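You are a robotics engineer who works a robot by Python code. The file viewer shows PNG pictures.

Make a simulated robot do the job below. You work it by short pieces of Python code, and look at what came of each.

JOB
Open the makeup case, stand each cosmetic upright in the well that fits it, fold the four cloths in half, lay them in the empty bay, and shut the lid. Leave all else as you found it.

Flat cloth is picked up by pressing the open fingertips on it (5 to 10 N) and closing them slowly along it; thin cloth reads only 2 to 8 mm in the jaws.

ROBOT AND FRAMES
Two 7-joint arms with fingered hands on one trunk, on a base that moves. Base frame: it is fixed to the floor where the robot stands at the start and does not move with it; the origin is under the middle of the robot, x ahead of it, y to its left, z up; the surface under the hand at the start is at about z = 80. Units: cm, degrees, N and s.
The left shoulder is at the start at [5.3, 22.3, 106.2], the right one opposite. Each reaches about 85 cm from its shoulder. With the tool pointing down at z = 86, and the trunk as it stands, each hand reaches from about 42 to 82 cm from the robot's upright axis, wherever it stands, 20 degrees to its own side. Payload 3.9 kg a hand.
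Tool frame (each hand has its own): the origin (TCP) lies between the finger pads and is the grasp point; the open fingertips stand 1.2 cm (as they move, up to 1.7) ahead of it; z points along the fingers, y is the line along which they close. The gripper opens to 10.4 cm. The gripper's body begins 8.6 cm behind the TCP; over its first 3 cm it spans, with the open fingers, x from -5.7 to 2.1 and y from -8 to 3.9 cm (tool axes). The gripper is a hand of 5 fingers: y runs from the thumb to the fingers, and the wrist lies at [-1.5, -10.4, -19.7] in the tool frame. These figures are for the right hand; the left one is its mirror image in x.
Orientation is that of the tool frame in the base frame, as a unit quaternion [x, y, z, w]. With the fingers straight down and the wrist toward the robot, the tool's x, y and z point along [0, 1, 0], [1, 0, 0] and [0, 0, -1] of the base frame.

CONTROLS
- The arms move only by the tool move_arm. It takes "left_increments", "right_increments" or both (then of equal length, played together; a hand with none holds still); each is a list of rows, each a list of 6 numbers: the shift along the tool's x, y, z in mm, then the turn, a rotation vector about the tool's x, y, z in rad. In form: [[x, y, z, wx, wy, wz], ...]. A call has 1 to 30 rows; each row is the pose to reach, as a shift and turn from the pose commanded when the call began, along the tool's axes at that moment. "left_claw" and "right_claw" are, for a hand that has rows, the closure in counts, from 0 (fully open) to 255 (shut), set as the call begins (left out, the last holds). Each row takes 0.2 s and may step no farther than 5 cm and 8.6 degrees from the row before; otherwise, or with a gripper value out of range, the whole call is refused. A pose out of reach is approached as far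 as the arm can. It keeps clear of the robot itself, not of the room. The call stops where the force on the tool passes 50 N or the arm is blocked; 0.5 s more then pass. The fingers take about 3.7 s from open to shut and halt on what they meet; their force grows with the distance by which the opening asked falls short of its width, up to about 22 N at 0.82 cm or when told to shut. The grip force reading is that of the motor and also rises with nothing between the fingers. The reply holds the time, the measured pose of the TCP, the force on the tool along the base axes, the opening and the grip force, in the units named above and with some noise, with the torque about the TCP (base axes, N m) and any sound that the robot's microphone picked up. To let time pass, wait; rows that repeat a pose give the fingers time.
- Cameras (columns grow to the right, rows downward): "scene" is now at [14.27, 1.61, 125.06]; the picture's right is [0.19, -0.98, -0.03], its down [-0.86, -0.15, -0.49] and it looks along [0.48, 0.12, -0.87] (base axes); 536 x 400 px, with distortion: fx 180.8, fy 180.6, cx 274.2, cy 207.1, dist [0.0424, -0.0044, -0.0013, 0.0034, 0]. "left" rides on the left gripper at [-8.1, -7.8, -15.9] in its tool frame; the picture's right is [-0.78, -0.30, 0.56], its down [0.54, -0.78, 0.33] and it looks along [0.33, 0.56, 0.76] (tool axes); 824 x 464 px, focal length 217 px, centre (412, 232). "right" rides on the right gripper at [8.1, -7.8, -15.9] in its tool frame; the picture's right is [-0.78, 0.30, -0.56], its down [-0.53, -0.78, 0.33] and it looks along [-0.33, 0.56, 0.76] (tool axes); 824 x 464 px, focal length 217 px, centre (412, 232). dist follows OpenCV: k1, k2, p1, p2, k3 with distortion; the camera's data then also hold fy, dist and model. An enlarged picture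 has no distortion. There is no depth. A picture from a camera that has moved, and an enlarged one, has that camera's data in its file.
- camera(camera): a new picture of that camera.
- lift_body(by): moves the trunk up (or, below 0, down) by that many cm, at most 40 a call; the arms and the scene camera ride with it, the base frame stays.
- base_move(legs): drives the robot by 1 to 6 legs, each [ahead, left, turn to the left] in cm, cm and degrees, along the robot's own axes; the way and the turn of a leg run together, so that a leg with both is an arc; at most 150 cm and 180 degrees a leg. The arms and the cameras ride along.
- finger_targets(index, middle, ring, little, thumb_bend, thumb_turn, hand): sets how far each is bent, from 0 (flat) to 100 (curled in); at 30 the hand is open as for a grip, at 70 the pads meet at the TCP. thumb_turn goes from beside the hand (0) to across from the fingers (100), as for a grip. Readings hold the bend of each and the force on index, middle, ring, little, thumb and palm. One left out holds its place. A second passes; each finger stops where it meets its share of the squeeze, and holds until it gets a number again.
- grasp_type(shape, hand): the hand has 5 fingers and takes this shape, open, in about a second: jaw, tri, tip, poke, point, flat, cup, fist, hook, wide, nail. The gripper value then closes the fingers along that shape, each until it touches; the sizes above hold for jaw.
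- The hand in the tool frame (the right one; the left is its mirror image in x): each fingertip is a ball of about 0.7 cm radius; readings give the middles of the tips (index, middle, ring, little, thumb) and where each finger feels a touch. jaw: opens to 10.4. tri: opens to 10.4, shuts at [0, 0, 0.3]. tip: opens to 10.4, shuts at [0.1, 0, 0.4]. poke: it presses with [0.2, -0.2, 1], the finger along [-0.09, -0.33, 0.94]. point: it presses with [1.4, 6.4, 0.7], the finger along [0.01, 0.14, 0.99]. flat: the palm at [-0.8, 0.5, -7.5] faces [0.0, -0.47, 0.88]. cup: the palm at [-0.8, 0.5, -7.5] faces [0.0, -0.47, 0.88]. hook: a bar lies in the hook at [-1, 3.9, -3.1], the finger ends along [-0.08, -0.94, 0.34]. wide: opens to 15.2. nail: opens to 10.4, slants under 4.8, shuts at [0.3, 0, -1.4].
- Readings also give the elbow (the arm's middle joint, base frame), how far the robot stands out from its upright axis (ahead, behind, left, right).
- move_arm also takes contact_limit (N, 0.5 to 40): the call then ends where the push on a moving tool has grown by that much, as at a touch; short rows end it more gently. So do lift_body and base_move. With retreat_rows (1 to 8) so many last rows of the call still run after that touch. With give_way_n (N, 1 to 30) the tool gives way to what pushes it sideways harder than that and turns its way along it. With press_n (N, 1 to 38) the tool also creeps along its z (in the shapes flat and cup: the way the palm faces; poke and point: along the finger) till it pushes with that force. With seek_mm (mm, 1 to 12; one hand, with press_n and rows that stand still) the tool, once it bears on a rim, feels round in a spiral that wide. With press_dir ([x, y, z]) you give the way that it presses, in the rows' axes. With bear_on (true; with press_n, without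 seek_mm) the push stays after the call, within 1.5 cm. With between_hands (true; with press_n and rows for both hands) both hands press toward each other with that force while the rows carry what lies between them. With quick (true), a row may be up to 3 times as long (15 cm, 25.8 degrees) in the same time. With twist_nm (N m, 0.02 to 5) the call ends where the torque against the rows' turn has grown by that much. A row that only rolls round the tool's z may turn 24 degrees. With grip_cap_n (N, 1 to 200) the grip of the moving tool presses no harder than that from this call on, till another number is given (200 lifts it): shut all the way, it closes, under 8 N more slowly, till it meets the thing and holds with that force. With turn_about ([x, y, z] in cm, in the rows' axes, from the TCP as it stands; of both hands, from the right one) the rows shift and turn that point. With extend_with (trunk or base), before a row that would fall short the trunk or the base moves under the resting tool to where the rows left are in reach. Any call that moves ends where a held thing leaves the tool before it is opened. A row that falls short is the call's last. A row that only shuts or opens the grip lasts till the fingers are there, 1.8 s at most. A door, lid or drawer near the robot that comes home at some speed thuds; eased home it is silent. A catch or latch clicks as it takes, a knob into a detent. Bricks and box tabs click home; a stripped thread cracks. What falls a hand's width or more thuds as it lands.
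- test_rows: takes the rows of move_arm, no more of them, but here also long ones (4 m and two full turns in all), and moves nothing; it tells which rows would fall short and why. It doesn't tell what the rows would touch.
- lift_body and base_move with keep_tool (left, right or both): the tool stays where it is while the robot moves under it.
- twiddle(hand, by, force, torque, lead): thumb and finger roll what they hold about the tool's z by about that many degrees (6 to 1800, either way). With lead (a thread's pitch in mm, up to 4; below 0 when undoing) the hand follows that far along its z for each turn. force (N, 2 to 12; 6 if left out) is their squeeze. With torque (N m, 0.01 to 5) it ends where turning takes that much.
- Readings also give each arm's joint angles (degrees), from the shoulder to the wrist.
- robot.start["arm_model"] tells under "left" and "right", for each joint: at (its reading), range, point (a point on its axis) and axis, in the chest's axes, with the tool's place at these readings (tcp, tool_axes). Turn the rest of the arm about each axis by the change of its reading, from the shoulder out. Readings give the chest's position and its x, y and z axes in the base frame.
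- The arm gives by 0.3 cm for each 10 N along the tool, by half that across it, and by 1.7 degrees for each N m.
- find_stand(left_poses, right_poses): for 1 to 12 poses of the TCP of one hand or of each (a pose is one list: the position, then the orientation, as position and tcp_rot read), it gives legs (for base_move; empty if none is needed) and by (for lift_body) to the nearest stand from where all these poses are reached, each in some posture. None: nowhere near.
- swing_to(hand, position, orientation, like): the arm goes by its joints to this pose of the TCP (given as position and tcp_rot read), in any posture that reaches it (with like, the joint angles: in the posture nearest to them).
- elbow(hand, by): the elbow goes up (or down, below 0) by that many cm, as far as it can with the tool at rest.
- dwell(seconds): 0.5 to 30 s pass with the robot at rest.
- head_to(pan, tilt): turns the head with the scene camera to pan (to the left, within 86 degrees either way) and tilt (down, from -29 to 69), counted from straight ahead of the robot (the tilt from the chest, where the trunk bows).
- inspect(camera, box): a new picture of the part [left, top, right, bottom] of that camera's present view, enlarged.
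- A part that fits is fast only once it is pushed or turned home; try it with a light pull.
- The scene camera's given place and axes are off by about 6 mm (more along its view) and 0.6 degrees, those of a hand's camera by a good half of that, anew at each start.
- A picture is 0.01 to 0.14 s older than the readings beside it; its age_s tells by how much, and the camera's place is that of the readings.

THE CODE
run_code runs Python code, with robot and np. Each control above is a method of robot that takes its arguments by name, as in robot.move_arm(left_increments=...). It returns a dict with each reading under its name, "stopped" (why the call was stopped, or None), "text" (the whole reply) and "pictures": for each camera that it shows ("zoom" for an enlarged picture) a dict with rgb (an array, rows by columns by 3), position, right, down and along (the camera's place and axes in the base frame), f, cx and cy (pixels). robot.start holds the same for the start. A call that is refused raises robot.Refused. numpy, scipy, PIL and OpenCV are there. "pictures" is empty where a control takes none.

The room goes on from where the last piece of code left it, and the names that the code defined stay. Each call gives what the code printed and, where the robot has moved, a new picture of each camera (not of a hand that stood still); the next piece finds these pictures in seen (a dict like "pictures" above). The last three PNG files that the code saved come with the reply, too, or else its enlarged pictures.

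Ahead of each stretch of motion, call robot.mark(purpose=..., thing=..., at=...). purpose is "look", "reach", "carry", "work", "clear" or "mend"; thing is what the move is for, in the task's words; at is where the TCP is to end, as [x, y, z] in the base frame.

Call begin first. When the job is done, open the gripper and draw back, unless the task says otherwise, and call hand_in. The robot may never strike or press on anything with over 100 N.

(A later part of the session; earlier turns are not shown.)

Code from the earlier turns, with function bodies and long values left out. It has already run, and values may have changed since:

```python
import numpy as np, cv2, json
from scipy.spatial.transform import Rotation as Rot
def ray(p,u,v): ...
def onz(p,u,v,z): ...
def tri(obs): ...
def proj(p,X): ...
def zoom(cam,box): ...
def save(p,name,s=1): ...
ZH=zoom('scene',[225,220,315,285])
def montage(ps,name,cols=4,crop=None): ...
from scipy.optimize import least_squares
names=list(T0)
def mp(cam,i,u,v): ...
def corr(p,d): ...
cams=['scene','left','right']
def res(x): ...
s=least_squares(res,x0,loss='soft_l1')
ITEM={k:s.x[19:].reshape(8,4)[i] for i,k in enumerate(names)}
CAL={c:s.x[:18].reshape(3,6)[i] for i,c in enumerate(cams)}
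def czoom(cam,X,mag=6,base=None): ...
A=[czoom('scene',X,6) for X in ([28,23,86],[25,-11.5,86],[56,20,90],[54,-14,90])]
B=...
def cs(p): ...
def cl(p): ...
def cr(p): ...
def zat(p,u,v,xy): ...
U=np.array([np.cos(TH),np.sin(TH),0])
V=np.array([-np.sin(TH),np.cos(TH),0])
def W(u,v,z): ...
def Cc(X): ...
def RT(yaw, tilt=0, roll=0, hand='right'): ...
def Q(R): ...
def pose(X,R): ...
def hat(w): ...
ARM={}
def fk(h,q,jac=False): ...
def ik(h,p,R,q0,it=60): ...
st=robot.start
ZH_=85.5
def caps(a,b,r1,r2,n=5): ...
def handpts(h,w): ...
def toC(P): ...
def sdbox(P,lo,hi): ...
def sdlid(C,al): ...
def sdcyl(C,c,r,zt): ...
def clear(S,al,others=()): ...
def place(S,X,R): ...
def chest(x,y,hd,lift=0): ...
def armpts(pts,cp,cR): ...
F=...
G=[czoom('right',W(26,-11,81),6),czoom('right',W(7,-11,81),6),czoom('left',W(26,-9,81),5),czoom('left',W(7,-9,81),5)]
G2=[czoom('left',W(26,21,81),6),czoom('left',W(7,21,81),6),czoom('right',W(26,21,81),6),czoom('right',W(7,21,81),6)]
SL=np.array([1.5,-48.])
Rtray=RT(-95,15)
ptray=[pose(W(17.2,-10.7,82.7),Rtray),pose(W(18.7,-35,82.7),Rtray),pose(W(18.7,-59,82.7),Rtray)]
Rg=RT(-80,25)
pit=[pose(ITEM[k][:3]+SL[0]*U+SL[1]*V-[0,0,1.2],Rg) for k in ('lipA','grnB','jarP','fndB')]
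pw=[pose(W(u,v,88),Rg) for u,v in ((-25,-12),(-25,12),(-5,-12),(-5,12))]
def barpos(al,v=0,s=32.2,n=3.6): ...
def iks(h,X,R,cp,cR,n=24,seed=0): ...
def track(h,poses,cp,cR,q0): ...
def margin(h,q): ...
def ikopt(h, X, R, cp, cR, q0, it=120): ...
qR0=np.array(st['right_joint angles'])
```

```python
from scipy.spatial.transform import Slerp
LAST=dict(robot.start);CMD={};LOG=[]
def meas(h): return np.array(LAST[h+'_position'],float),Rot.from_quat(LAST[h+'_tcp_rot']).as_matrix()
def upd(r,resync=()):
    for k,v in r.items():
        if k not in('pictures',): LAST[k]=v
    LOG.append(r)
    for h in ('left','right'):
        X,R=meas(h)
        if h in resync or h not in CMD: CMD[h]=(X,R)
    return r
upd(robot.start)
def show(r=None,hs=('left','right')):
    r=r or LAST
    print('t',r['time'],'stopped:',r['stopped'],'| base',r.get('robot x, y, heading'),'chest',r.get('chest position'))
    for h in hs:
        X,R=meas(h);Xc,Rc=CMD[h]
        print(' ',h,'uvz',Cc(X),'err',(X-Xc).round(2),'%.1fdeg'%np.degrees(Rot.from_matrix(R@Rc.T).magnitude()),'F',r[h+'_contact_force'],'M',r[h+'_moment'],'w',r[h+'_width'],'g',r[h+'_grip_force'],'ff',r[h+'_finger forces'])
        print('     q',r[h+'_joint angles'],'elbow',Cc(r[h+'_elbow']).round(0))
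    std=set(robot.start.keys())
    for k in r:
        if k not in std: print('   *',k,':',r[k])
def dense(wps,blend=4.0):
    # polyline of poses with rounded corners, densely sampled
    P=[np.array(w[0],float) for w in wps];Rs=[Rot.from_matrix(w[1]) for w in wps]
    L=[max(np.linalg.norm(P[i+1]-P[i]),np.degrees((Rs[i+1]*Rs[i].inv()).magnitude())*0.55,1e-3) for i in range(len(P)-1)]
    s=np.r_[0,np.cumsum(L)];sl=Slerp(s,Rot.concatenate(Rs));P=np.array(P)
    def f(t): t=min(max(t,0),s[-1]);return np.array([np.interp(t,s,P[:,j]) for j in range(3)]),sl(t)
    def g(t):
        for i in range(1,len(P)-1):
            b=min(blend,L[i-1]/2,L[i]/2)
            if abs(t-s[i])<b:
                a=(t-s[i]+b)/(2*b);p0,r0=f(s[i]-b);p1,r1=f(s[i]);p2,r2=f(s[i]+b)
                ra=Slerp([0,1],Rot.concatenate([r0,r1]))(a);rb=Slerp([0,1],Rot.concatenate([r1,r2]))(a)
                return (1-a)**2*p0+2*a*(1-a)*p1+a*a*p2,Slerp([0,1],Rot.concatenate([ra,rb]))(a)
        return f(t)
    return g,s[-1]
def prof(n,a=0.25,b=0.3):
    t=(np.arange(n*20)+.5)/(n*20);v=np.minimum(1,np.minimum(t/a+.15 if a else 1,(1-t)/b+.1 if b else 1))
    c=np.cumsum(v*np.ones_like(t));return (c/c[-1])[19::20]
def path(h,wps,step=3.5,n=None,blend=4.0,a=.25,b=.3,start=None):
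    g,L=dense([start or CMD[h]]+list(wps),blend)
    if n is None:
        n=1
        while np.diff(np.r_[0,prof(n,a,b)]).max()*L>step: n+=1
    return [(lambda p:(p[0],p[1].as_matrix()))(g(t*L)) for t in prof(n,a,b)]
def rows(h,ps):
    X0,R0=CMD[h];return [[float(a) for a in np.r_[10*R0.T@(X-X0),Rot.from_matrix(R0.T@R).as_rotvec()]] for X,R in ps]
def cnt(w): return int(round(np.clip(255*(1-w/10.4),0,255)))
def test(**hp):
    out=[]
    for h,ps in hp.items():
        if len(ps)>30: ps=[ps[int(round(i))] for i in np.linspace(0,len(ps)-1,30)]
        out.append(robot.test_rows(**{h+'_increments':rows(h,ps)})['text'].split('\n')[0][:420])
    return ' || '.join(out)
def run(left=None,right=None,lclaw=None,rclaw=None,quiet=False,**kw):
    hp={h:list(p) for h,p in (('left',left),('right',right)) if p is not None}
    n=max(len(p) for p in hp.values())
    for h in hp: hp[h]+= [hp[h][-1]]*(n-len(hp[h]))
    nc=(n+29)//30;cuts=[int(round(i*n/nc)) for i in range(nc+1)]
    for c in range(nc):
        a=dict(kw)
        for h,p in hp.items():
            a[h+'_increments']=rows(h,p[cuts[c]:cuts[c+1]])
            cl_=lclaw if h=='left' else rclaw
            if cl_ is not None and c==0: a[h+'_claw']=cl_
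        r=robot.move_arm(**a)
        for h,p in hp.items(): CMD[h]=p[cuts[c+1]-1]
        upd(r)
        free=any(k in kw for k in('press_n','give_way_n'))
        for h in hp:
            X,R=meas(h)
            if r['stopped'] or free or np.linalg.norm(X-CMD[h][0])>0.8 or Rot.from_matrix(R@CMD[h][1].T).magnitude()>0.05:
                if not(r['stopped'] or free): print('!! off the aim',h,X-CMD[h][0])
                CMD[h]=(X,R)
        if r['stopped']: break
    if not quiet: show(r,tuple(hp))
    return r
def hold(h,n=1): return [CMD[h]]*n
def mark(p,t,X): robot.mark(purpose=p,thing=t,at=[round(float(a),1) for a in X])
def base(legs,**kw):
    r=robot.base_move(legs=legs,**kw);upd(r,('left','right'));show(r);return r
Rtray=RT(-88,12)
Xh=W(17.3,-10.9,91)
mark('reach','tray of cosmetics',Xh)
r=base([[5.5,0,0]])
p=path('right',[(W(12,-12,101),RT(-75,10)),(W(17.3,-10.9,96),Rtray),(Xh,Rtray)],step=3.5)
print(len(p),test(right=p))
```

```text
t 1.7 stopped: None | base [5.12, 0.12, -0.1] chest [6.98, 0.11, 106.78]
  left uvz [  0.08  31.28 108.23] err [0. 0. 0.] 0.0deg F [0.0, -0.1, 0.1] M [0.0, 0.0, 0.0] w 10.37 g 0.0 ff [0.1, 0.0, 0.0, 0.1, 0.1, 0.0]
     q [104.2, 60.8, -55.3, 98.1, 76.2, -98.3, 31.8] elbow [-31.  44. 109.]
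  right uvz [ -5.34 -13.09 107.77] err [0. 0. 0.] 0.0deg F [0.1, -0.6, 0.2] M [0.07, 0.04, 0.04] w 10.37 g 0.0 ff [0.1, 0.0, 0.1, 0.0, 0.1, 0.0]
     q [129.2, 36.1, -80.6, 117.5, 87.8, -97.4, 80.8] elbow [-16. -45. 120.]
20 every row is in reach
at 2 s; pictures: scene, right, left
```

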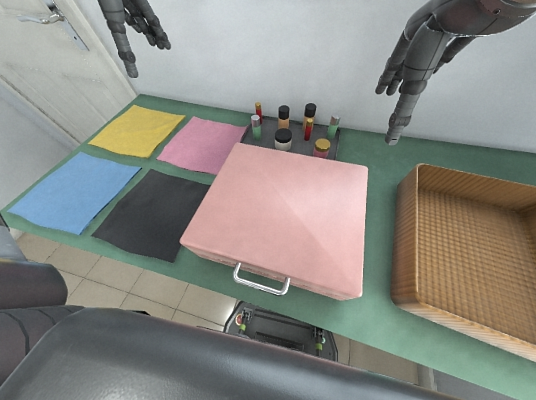

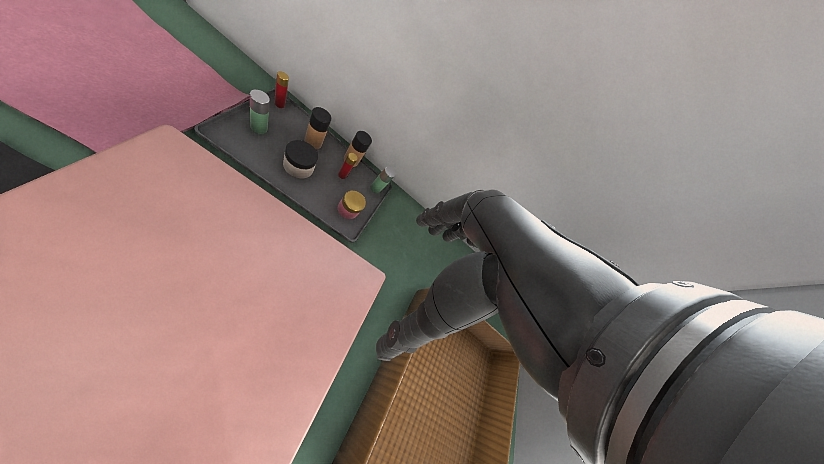

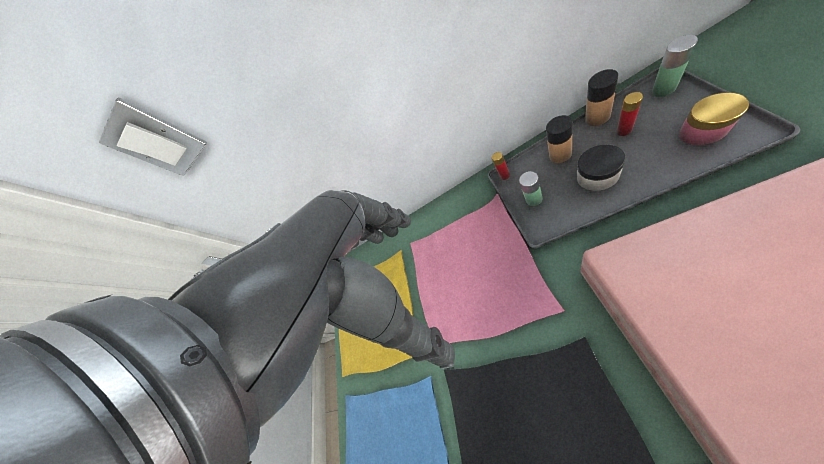

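```python
def cal(p,cam): return corr(p,CAL[cam])
def cur(cam): return robot.camera(camera=cam)['pictures'][cam]
def lookat(cam,X,mag=3):
    p=cur(cam);c=proj(p,X)[0];H,Wd=p['rgb'].shape[:2];w,h=Wd/mag,H/mag
    l=min(max(c[0]-w/2,0),Wd-w);t=min(max(c[1]-h/2,0),H-h)
    return cal(zoom(cam,[l,t,l+w,t+h]),cam)
def circ(c,r,z,n=40):
    t=np.linspace(0,2*np.pi,n);return np.c_[c[0]+r*np.cos(t),c[1]+r*np.sin(t),np.full(n,z)]
def draw(p,curves,col=(0,255,255),im=None):
    im=np.ascontiguousarray(p['rgb']).copy() if im is None else im
    for c in curves:
        c=np.atleast_2d(c)
        if (((c-p['position'])@p['along'])<1).any(): continue
        q=np.clip(proj(p,c),-1e4,1e4)
        if len(q)==1: cv2.drawMarker(im,tuple(int(a) for a in q[0].round()),col,cv2.MARKER_CROSS,9,1)
        else: cv2.polylines(im,[(q*16).astype(np.int32)],False,col,1,cv2.LINE_AA,4)
    return im
def itemcurves(ks=None): return [circ(v,v[3],v[2]-.1) for k,v in ITEM.items() if ks is None or k in ks]
def rect(u0,u1,v0,v1,z): return np.array([W(u0,v0,z),W(u1,v0,z),W(u1,v1,z),W(u0,v1,z),W(u0,v0,z)])
def tips(h):
    X,R=meas(h);return np.array(LAST[h+'_fingertips'])@R.T+X
r=run(right=p,rclaw=cnt(2.6))
print(LAST['right_fingertips'],toC(tips('right')))
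a=lookat('right',W(17,-8,84),2.5);b=lookat('left',W(17,-6,85),3);c=lookat('scene',W(17,-8,88),4)
cv=itemcurves()+[rect(5.8,25.3,-10.95,21.65,82.2)]+[t for t in tips('right')]
save(draw(a,cv),'a.png');save(draw(b,cv),'b.png');save(draw(c,cv),'c.png')
```

```text
t 6.7 stopped: None | base [5.11, 0.12, -0.1] chest [7.08, 0.19, 106.85]
  right uvz [ 17.34 -11.03  91.06] err [ 0.03 -0.13  0.06] 0.2deg F [0.0, -0.1, 0.1] M [0.02, 0.01, -0.01] w 2.7 g 0.1 ff [0.0, 0.0, 0.0, 0.0, 0.0, 0.0]
     q [110.5, -0.7, -107.6, 49.5, 76.9, -103.6, 137.1] elbow [-10. -24. 112.]
   * right joints allow a turn about the tool's z of : [20.0, -210.0]
[[0.6, 2.07, 0.36], [-1.14, 1.92, 0.46], [-2.72, 2.09, 0.06], [-4.34, 2.3, -1.22], [-0.1, -2.02, 0.32]] [[ 18.24 -13.01  90.83]
 [ 16.56 -13.06  90.37]
 [ 14.96 -13.42  90.43]
 [ 13.15 -13.85  91.34]
 [ 17.07  -9.03  90.73]]
at 7 s; pictures: scene, right, a.png, b.png, c.png
```

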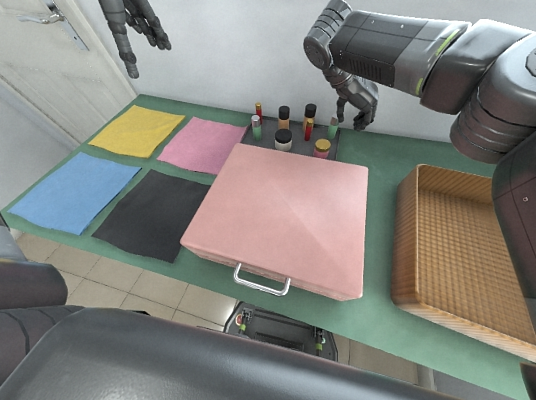

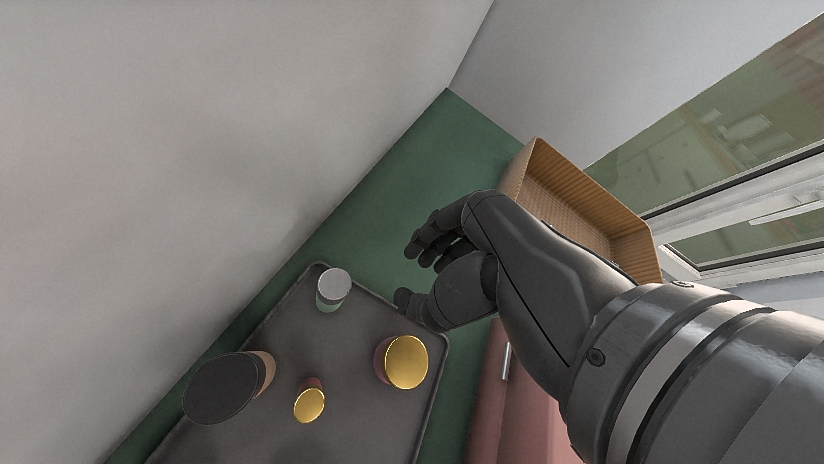

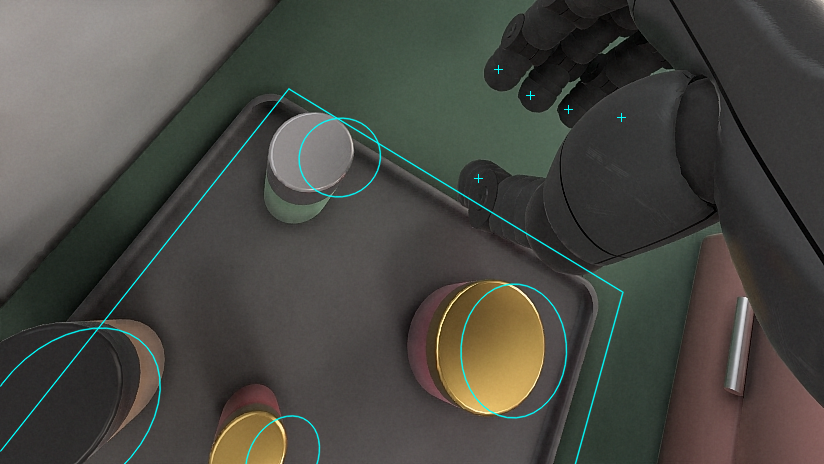

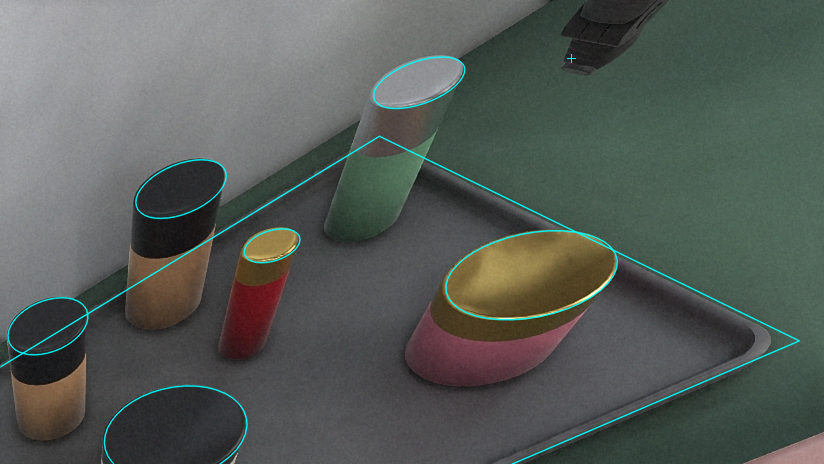

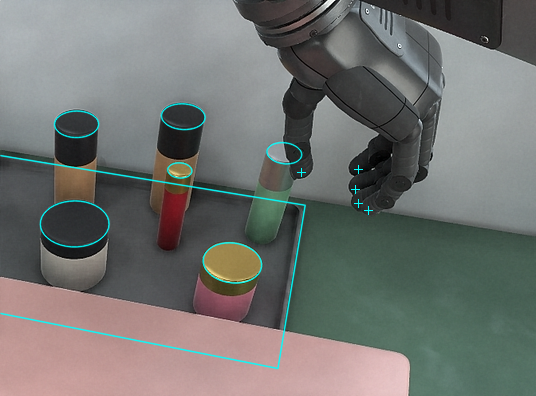

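```python
def rawlook(cam,X,mag=3):
    p=cur(cam);c=proj(p,X)[0];H,Wd=p['rgb'].shape[:2];w,h=Wd/mag,H/mag
    l=min(max(c[0]-w/2,0),Wd-w);t=min(max(c[1]-h/2,0),H-h)
    return zoom(cam,[l,t,l+w,t+h])
TP1=tips('right')
K1=rawlook('right',TP1[[0,4]].mean(0),5);K2=rawlook('scene',TP1[[0,4]].mean(0),6);K3=zoom('right',[170,250,500,436])
save(K1,'a.png');save(K2,'b.png',2);save(K3,'c.png',1.5)
print(proj(K1,TP1),proj(K2,TP1)*2)
```

```text
[[432.29 128.81]
 [497.54 182.37]
 [573.4  209.9 ]
 [680.7  227.12]
 [391.82 349.7 ]] [[632.86 392.89]
 [623.64 453.07]
 [635.49 495.03]
 [663.35 513.55]
 [461.66 401.89]]
at 7 s; pictures: a.png, b.png, c.png
```

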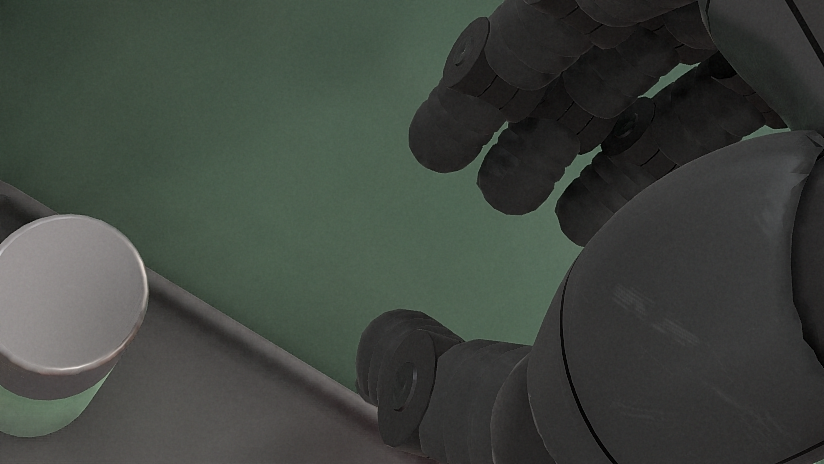

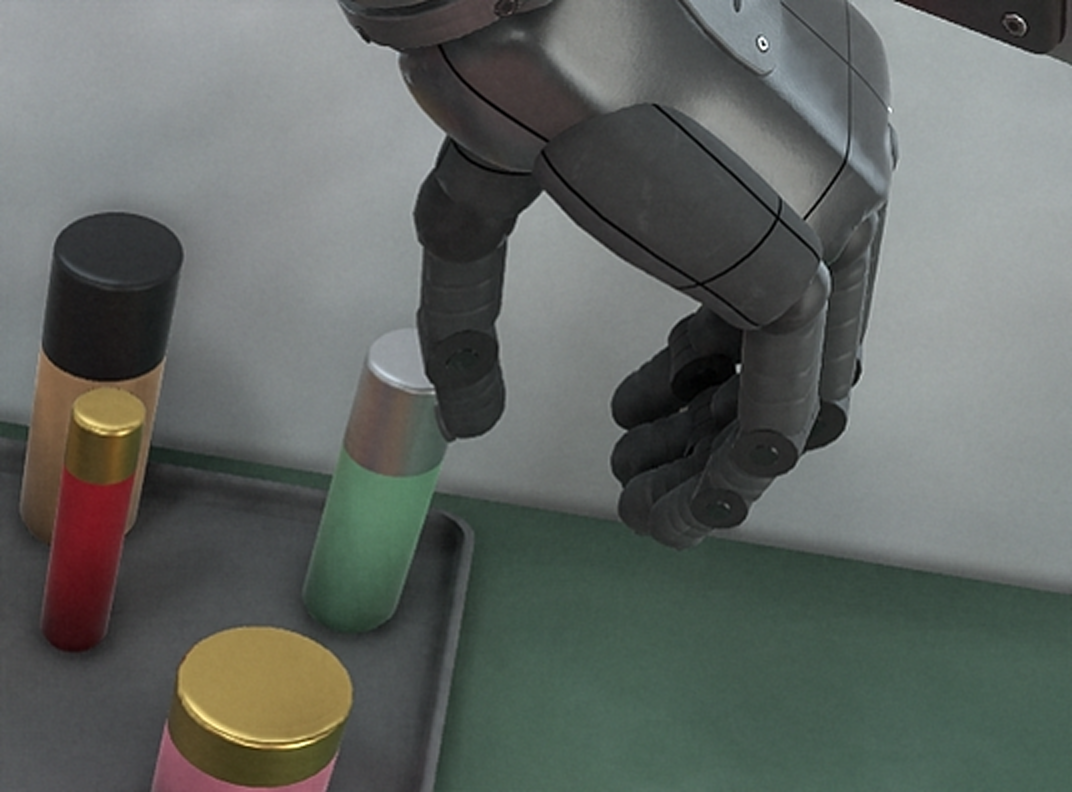

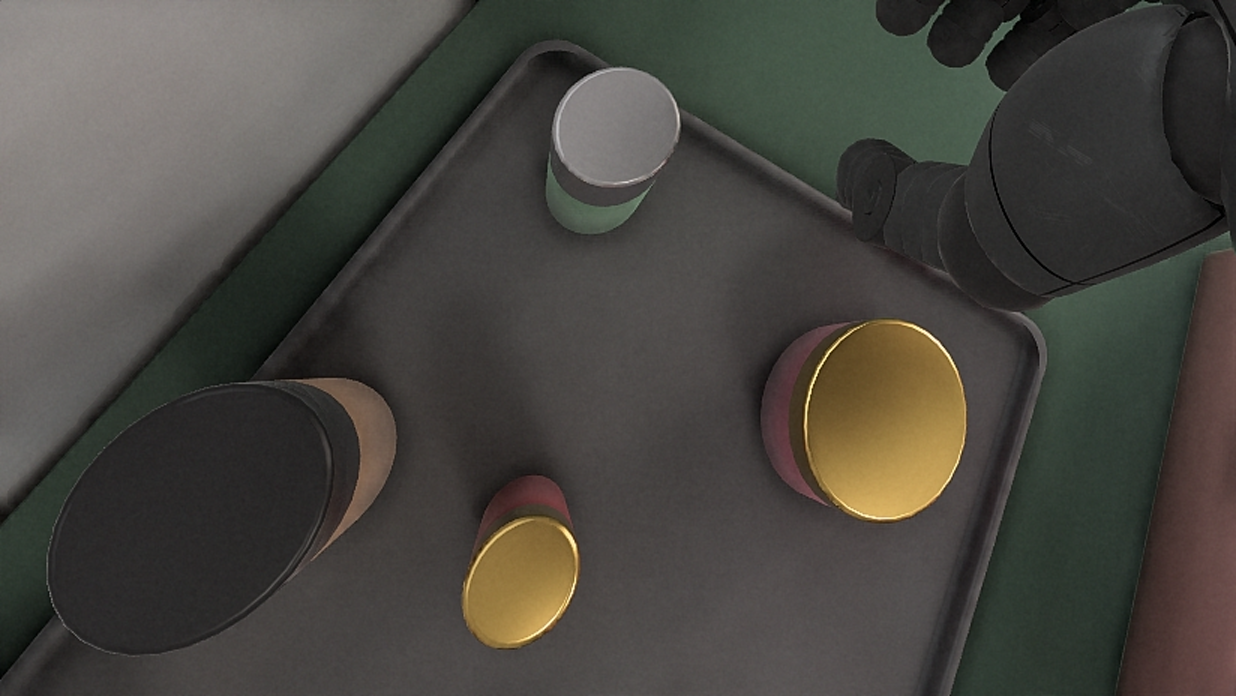

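```python
k3top={'grnB':[(553,140),(620,67),(680,120),(612,187)],'jarP':[(806,425),(888,320),(967,420),(882,521)],'lipB':[(463,597),(540,517),(579,563),(505,648)],'fndB':[(48,565),(140,654),(245,383),(110,443)]}
k3bot={'grnB':[(546,190),(590,234),(635,213)],'jarP':[(762,410),(790,345),(790,486)],'lipB':[(532,476),(495,497),(566,500)],'fndB':[(340,378),(397,435)]}
def res2(x):
    r=list(res(x));D=x[:18].reshape(3,6);zb=x[18];P=x[19:].reshape(8,4)
    p=corr(K3,D[2])
    for k in k3top:
        X=P[names.index(k)]
        for pts_,zz in ((k3top[k],X[2]-.1),(k3bot[k],zb+.1)):
            for u,v in pts_:
                q=onz(p,u/1.5,v/1.5,zz);r.append((np.linalg.norm(q[:2]-X[:2])-X[3])/0.05)
    p=corr(K1,D[2])
    for i,uv in ((0,(445,136)),(1,(514,179)),(4,(395,347))): r+=list((proj(p,TP1[i])[0]-uv)/8)
    p=corr(K2,D[0])
    for i,uv in ((0,(644,403)),(1,(644,459)),(4,(470,402))): r+=list((proj(p,TP1[i])[0]*2-uv)/8)
    return np.array(r)
s2=least_squares(res2,s.x,loss='soft_l1')
print(s2.cost,s2.x[:18].reshape(3,6),s2.x[18]);print(res2(s2.x)[-12:])
ITEM={k:s2.x[19:].reshape(8,4)[i].copy() for i,k in enumerate(names)}
for k,v in ITEM.items(): print(k,Cc(v[:3]),'dia %.2f h %.2f'%(2*v[3],v[2]-s2.x[18]))
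CAL={c:s2.x[:18].reshape(3,6)[i] for i,c in enumerate(cams)}
X,e=tri([(cr(G[1]),1241-824,231),(cl(G[3]),1377-824,640-464),(cr(K3),1040/1.5,328/1.5)]);print('tray FR',Cc(X),e);zr=X[2]
X,e=tri([(cl(G2[1]),1240-824,254),(cr(G2[3]),1217-824,680-464)]);print('tray FL',Cc(X),e)
X,e=tri([(cl(G2[0]),407,242),(cr(G2[2]),392,680-464)]);print('tray BL',Cc(X),e)
print('K3 right outer',[Cc(onz(cr(K3),a/1.5,b/1.5,zr)) for a,b in [(580,47),(700,112),(835,200)]],'back',[Cc(onz(cr(K3),a/1.5,b/1.5,zr)) for a,b in [(520,55),(260,368)]],'front',[Cc(onz(cr(K3),a/1.5,b/1.5,zr)) for a,b in [(1046,360),(952,692)]])
ZT=s2.x[18]-0.4
print('wall',[Cc(onz(cr(K3),a/1.5,b/1.5,ZT)) for a,b in [(476,2),(4,516)]],[Cc(onz(cr(seen['right']),a,b,ZT)) for a,b in [(447,88),(350,191)]])
print('BL',Cc(tri([(cs(A[2]),266,568-396),(cl(B[0]),396,203),(cr(B[3]),1224-824,661-464)])[0]))
print('BR',Cc(tri([(cs(A[3]),814-536,595-396),(cr(B[1]),1234-824,238)])[0]))
print('bottom',Cc(onz(cs(A[0]),311,266,ZT)),Cc(onz(cs(A[1]),749-536,251,ZT)))
print('handle R corner',Cc(tri([(cs(ZH),376,256),(cr(B[2]),490,910-464)])[0]))
K4=zoom('right',[430,100,680,300]);K5=zoom('right',[440,300,600,464])
montage([K4,K5],'a.png',1)
```

```text
30.11352039643058 [[-0.12  0.22 -0.07  0.09  0.06 -0.55]
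 [-0.09 -0.11  0.69 -0.13 -0.05 -0.08]
 [-0.08  0.03  0.25  0.08 -0.16  0.05]] 80.57257884329516
[-0.65 -0.74 -1.03  0.66  0.56  0.89 -0.11 -0.44 -1.32  0.04  0.3   0.6 ]
lipA [23.37 19.02 87.82] dia 2.01 h 7.25
grnA [15.17 17.07 88.44] dia 2.80 h 7.87
fndA [21.08  9.09 89.02] dia 3.60 h 8.45
jarW [13.61  7.19 85.49] dia 5.55 h 4.92
fndB [24.17  0.86 89.06] dia 3.55 h 8.48
lipB [18.92 -0.04 87.88] dia 1.93 h 7.31
grnB [22.27 -7.72 88.48] dia 2.75 h 7.91
jarP [12.53 -5.75 85.33] dia 4.49 h 4.76
tray FR [  7.03 -10.86  81.06] [0.08, 0.06, 0.08]
tray FL [ 6.66 21.59 81.27] [0.13, 0.13]
tray BL [25.63 21.89 81.26] [0.09, 0.09]
K3 right outer [array([ 25.2 , -10.98,  81.06]), array([ 20.84, -11.2 ,  81.06]), array([ 15.47, -11.03,  81.06])] back [array([26.5 , -9.8 , 81.06]), array([26.47, -0.26, 81.06])] front [array([  6.5 , -10.12,  81.06]), array([ 6.35, -1.17, 81.06])]
wall [array([ 28.85, -10.75,  80.17]), array([28.86,  4.1 , 80.17])] [array([ 28.65, -69.18,  80.17]), array([ 29.03, -22.45,  80.17])]
BL [ 0.46 17.32 90.65]
BR [  0.45 -17.19  90.64]
bottom [-29.07  17.11  80.17] [-28.95 -17.18  80.17]
handle R corner [-31.74  -4.69  88.32]
at 7 s; pictures: a.png
```

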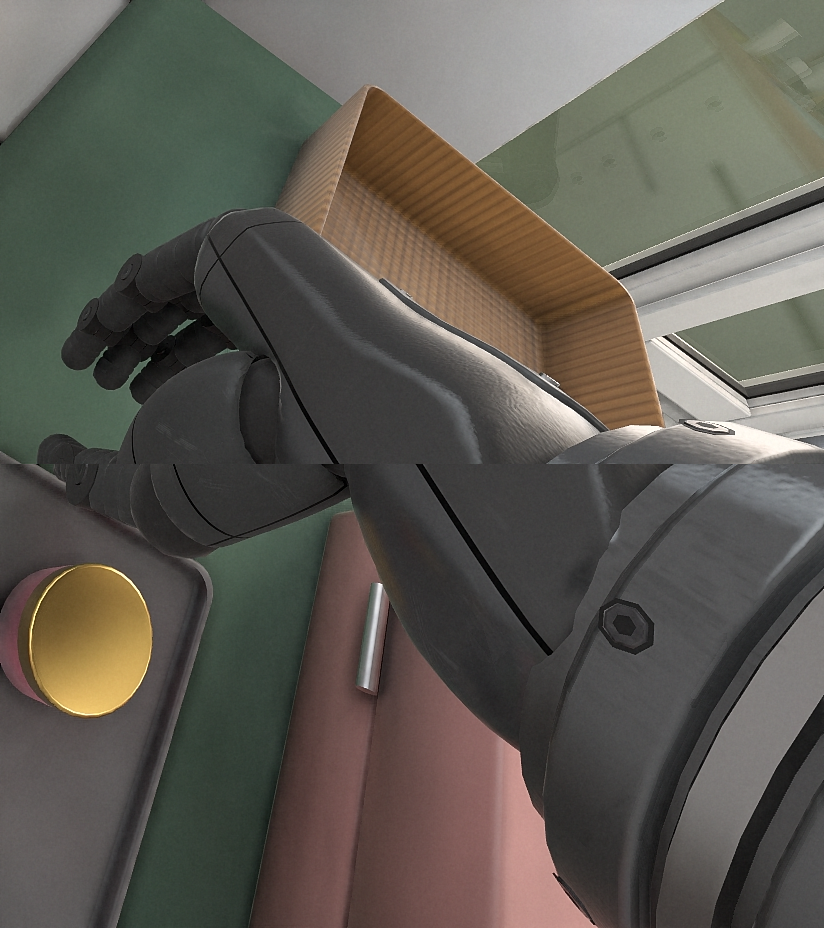

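```python
ZT=80.15;ZTR=80.57;UW=28.85
print('basket back rim',[Cc(onz(cs(F[1]),a-536,b,88.2)) for a,b in [(893,168),(1070,206)]],Cc(onz(cs(F[2]),534,591-396,88.2)),'base',Cc(onz(cr(K4),280,195,ZT)),Cc(onz(cr(K4),305,140,ZT)))
Xg=W(17.8,-10.9,81.1)
mark('reach','tray of cosmetics',Xg)
r=run(right=path('right',[(W(17.8,-10.9,83.2),Rtray)],step=2.2,b=0.4))
r=run(right=path('right',[(Xg,Rtray)],n=8,a=0,b=0),contact_limit=3)
print(r['text'][:300]);print(toC(tips('right')))
a=lookat('right',W(17.5,-10.9,81.5),4);c=lookat('scene',W(17,-10,84),6)
save(a,'a.png');save(c,'c.png',1.5)
```

```text
basket back rim [array([  7.55, -30.98,  88.2 ]), array([  6.91, -39.73,  88.2 ])] [  5.57 -56.01  88.2 ] base [  5.91 -46.34  80.15] [  4.92 -57.5   80.15]
t 8.0 stopped: None | base [5.11, 0.12, -0.1] chest [7.09, 0.2, 106.85]
  right uvz [ 17.77 -11.02  83.25] err [-0.04 -0.12  0.05] 0.2deg F [-0.2, -0.7, 0.1] M [0.1, -0.01, 0.04] w 2.7 g 0.0 ff [0.1, 0.0, 0.0, 0.0, 0.0, 0.0]
     q [102.4, -1.6, -108.7, 47.5, 72.5, -98.5, 139.9] elbow [ -9. -24. 108.]
   * right joints allow a turn about the tool's z of : [20.0, -120.0]
t 10.2 stopped: stopped in row 8 (right hand): the force on the tool changed by as much as was asked; the commanded pose now lies on the row's line, as far along as the tool got | base [5.11, 0.12, -0.1] chest [7.12, 0.2, 106.72]
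  right uvz [ 17.82 -11.07  81.6 ] err [0. 0. 0.] 0.0deg F [0.1, 0.0, 1.6] M [0.05, 0.05, -0.02] w 2.7 g 0.0 ff [0.0, 0.1, 0.0, 0.1, 0.9, 0.1]
     q [99.5, -1.4, -105.4, 46.9, 68.1, -98.9, 139.8] elbow [ -9. -24. 106.]
   * right_touch : [None, None, None, None, [-0.59, -2.27, 1.1]]
   * right joints allow a turn about the tool's z of : [20.0, -120.0]
   * stopped in row 8 (right hand) : the force on the tool changed by as much as was asked; the commanded pose now lies on the row's line, as far along as the tool got
time: 10.2
left_position: [57.53, 34.6, 108.14]
left_tcp_rot: [0.706, 0.708, -0.002, -0.001]
left_contact_force: [0.1, -0.1, 0.2]
left_moment: [0.01, 0.04, 0.01]
left_width: 10.37
left_grip_force: 0.0
left_shape: jaw
left_bend: [30.0, 30.0, 30.0, 30.0, 30.0, 97.0]
left_finger forces: [0.1, 0.0, 0.0,
[[ 18.73 -13.04  81.37]
 [ 17.04 -13.1   80.91]
 [ 15.44 -13.46  80.97]
 [ 13.63 -13.89  81.89]
 [ 17.55  -9.07  81.27]]
at 10 s; pictures: scene, right, a.png, c.png
```

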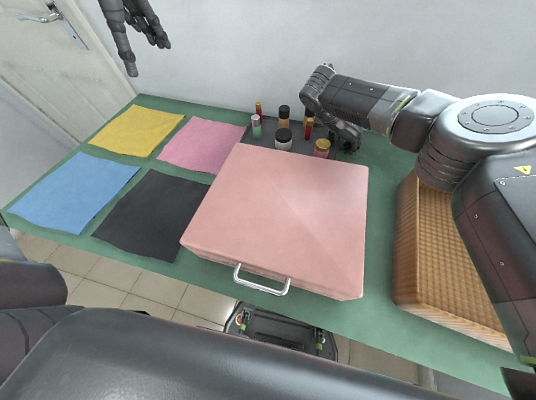

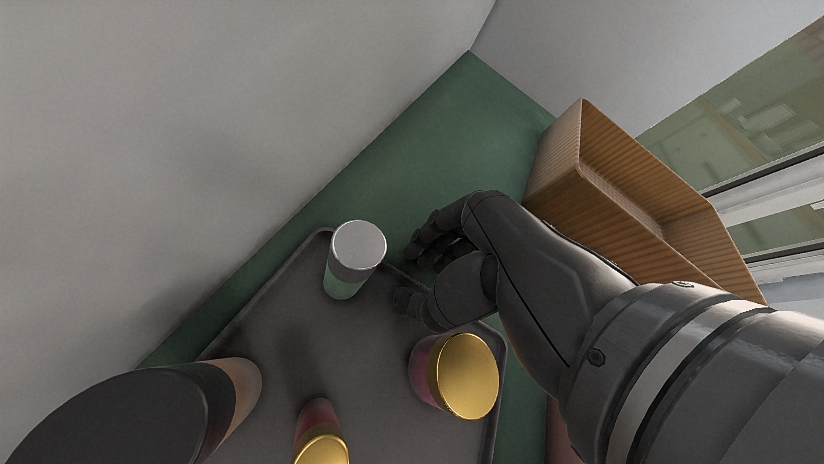

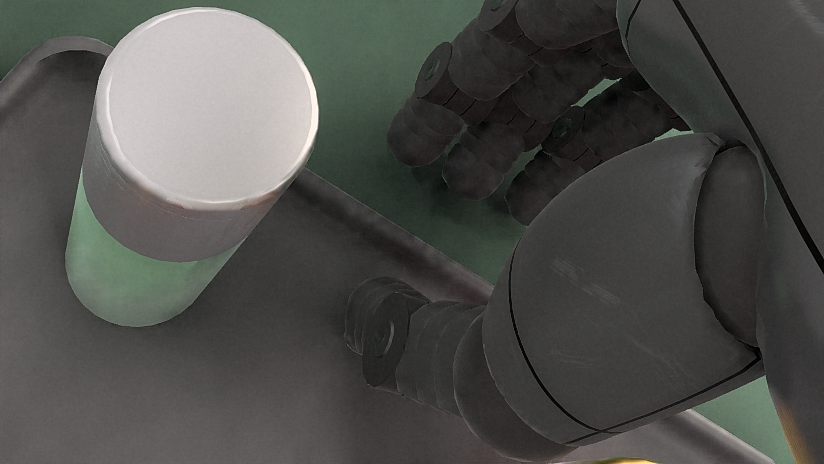

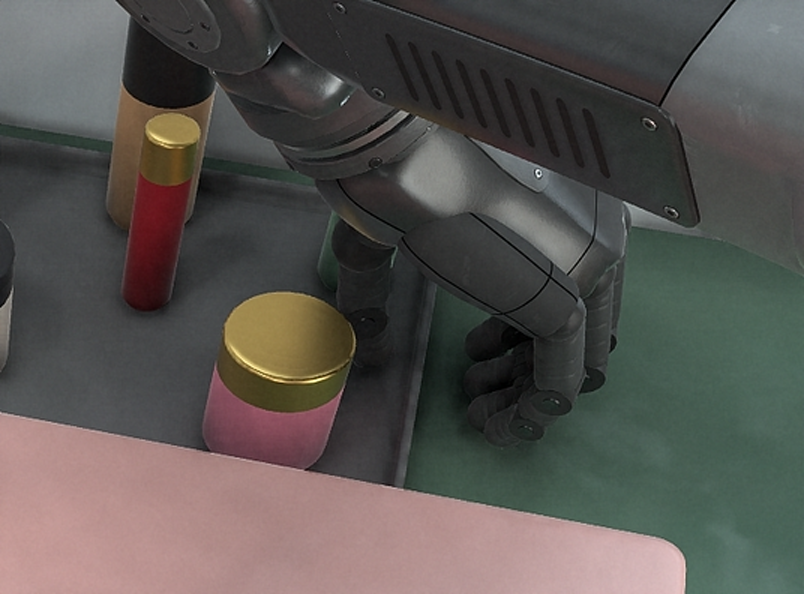

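```python
def down(h): return [float(a) for a in CMD[h][1].T@np.array([0,0,-1.])]
mark('work','tray of cosmetics',W(19.35,-59,81.6))
r=run(right=hold('right',1),rclaw=255,grip_cap_n=10,press_n=3,press_dir=down('right'))
print(toC(tips('right')))
X0=Cc(CMD['right'][0]);print(X0)
if LAST['right_width']>0.15:
    r=run(right=path('right',[(W(X0[0]+1.0,X0[1]-5,X0[2]),Rtray)],n=10,a=.4,b=.3),contact_limit=15)
    print(toC(tips('right')))
a=lookat('right',W(17.5,-15,81.5),3);save(a,'a.png')
```

```text
t 11.8 stopped: None | base [5.11, 0.12, -0.1] chest [7.12, 0.25, 106.72]
  right uvz [ 17.81 -10.96  81.6 ] err [0. 0. 0.] 0.0deg F [0.5, 2.1, 1.7] M [0.07, 0.02, 0.0] w 0.11 g 10.1 ff [4.4, 0.6, 0.7, 0.1, 7.7, 0.1]
     q [99.5, -1.4, -105.4, 46.8, 68.1, -98.9, 139.8] elbow [ -9. -24. 106.]
   * right_touch : [[0.51, 0.08, 0.49], [-0.99, -0.1, 0.18], [-2.67, -0.28, 0.01], None, [0.01, -0.39, 0.42]]
   * right joints allow a turn about the tool's z of : [20.0, -120.0]
[[ 18.56 -11.51  81.31]
 [ 16.89 -11.64  81.1 ]
 [ 15.09 -11.58  80.92]
 [ 13.46 -11.93  81.89]
 [ 17.84 -10.    81.35]]
[ 17.81 -10.96  81.6 ]
at 12 s; pictures: scene, right, a.png
```

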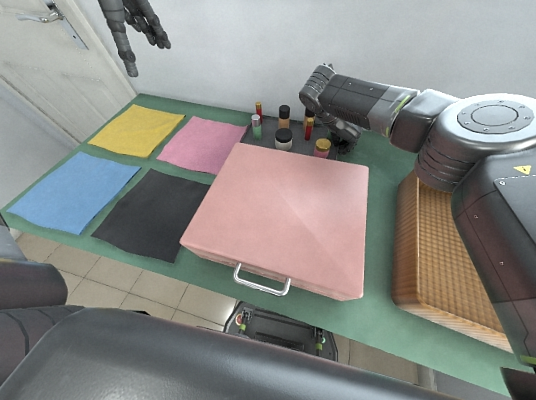

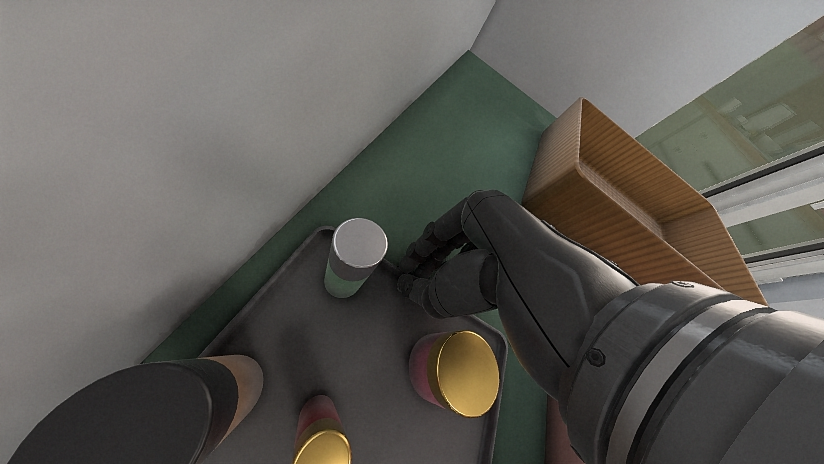

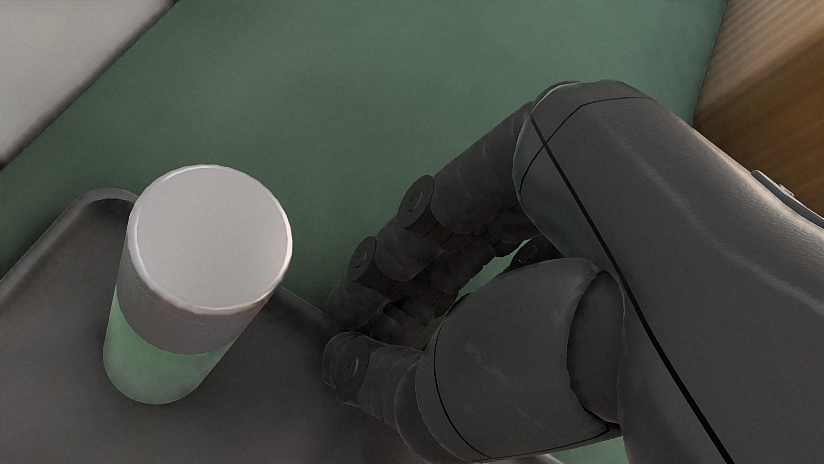

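```python
r=run(right=path('right',[(W(X0[0]+1.0,X0[1]-5,81.5),Rtray)],n=10,a=.4,b=.3),contact_limit=15)
print(toC(tips('right')))
a=lookat('left',W(17,3,82),2.5);save(draw(a,[rect(6.45+1,26.5+1,-11.1-5,21.9-5,81.1)]),'a.png')
```

```text
t 14.6 stopped: None | base [5.11, 0.12, -0.1] chest [7.1, 0.23, 106.73]
  right uvz [ 18.77 -15.98  81.59] err [-0.04 -0.02  0.09] 0.4deg F [0.9, 2.5, 2.9] M [0.08, 0.06, 0.02] w 0.15 g 9.9 ff [4.3, 0.8, 2.1, 0.0, 11.6, 0.0]
     q [99.9, 6.2, -105.2, 53.2, 66.1, -97.9, 138.9] elbow [ -9. -28. 106.]
   * right_touch : [[0.61, 0.1, 0.52], [-1.06, -0.11, 0.3], [-2.63, -0.18, -0.02], None, [-0.17, -0.56, 0.5]]
   * right joints allow a turn about the tool's z of : [30.0, -120.0]
[[ 19.52 -16.44  81.33]
 [ 17.86 -16.68  81.09]
 [ 16.1  -16.55  81.02]
 [ 14.32 -16.86  81.89]
 [ 18.71 -15.12  81.31]]
at 15 s; pictures: scene, right, a.png
```

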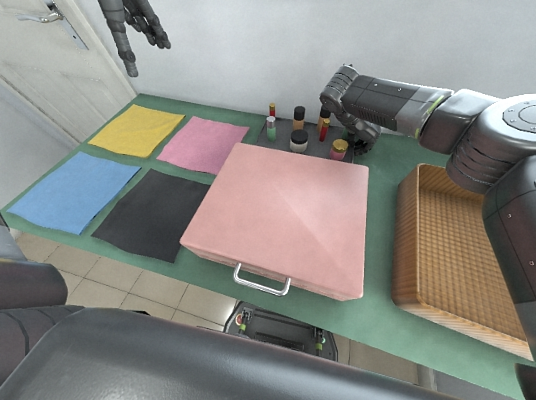

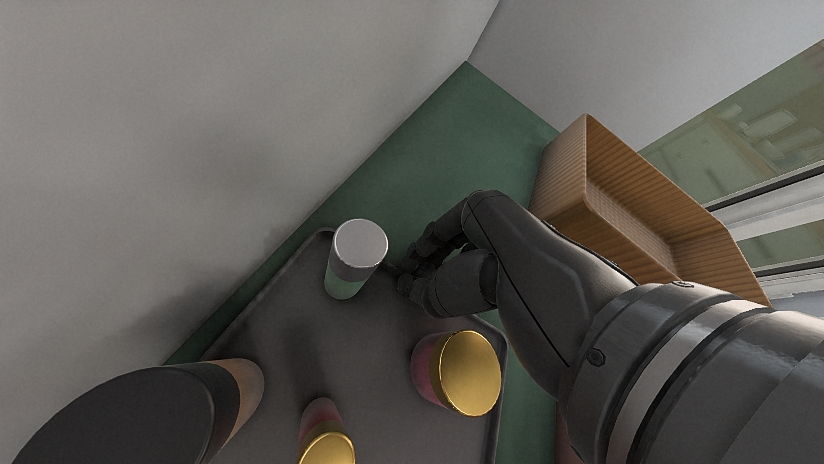

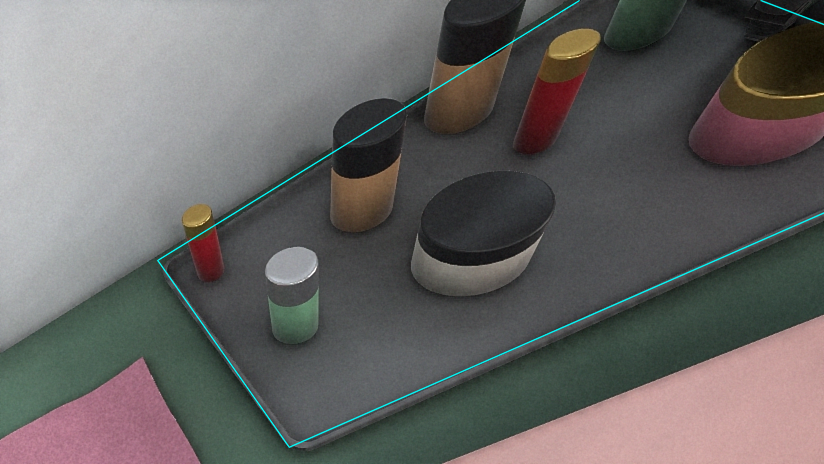

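```python
r=run(right=path('right',[(W(19.25,-20,81.5),Rtray),(W(19.25,-26,81.5),Rtray)],step=1.1,a=.35,b=.35))
a=lookat('right',W(8,-28,81),4);b=lookat('right',W(28,-22,81),4)
save(draw(a,[rect(7.9,27.95,-26.2,6.8,81.1)]),'a.png');save(draw(b,[rect(7.9,27.95,-26.2,6.8,81.1)]),'b.png')
```

```text
t 17.6 stopped: None | base [5.11, 0.12, -0.1] chest [7.1, 0.17, 106.69]
  right uvz [ 19.21 -26.03  81.62] err [-0.04 -0.03  0.12] 0.3deg F [0.0, 2.9, 2.7] M [0.04, -0.01, 0.04] w 0.0 g 9.8 ff [3.4, 1.3, 1.8, 0.1, 11.6, 0.0]
     q [102.3, 21.0, -108.0, 64.8, 65.4, -94.0, 137.1] elbow [ -9. -37. 108.]
   * right_touch : [[0.63, -0.05, 0.59], [-1.09, -0.23, 0.3], [-2.66, -0.4, -0.05], None, [-0.12, -0.58, 0.56]]
   * right joints allow a turn about the tool's z of : [40.0, -110.0]
at 18 s; pictures: scene, right, a.png, b.png
```

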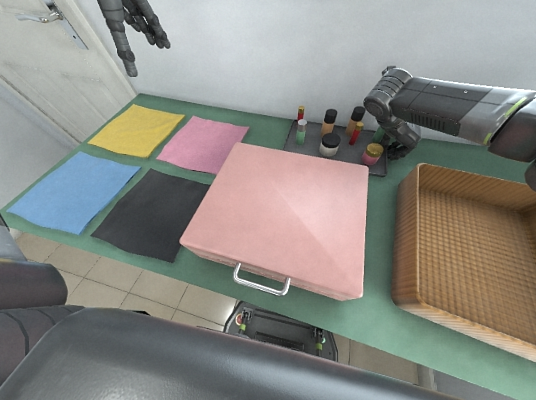

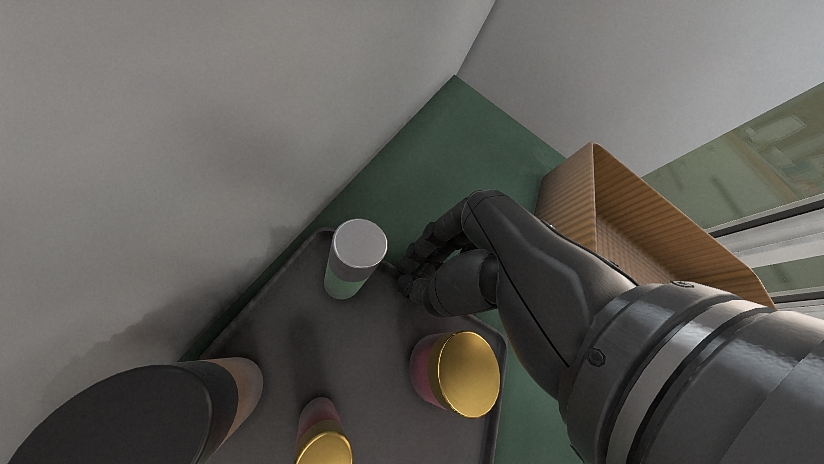

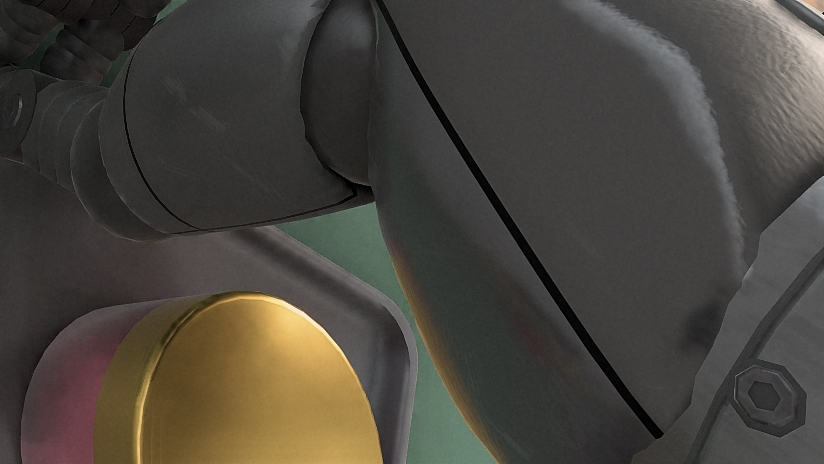

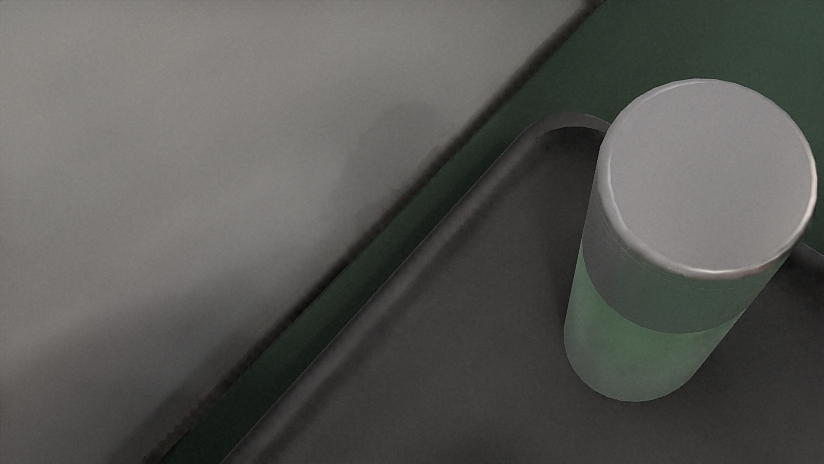

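```python
p=path('right',[(W(19.35,-30,81.5),Rtray),(W(19.35,-58,81.5),Rtray)],step=1.4,a=.25,b=.3)
print(len(p),test(right=p))
r=run(right=p)
a=lookat('scene',W(17,-42,84),4);save(a,'a.png',1.5)
```

```text
30 every row is in reach
t 23.9 stopped: None | base [5.11, 0.12, -0.1] chest [7.08, 0.02, 106.73]
  right uvz [ 19.36 -58.08  81.68] err [-0.   -0.08  0.18] 0.3deg F [0.4, 1.5, 1.1] M [0.13, 0.03, 0.04] w 0.11 g 9.8 ff [2.7, 1.3, 1.4, 0.1, 7.3, 0.1]
     q [102.4, 50.7, -109.2, 57.4, 60.9, -72.6, 107.8] elbow [-17. -52. 107.]
   * right_touch : [[0.52, -0.01, 0.64], [-0.94, -0.23, 0.33], [-2.65, -0.42, 0.0], None, [0.05, -0.48, 0.49]]
   * right joints allow a turn about the tool's z of : [30.0, -70.0]
at 24 s; pictures: scene, right, a.png
```

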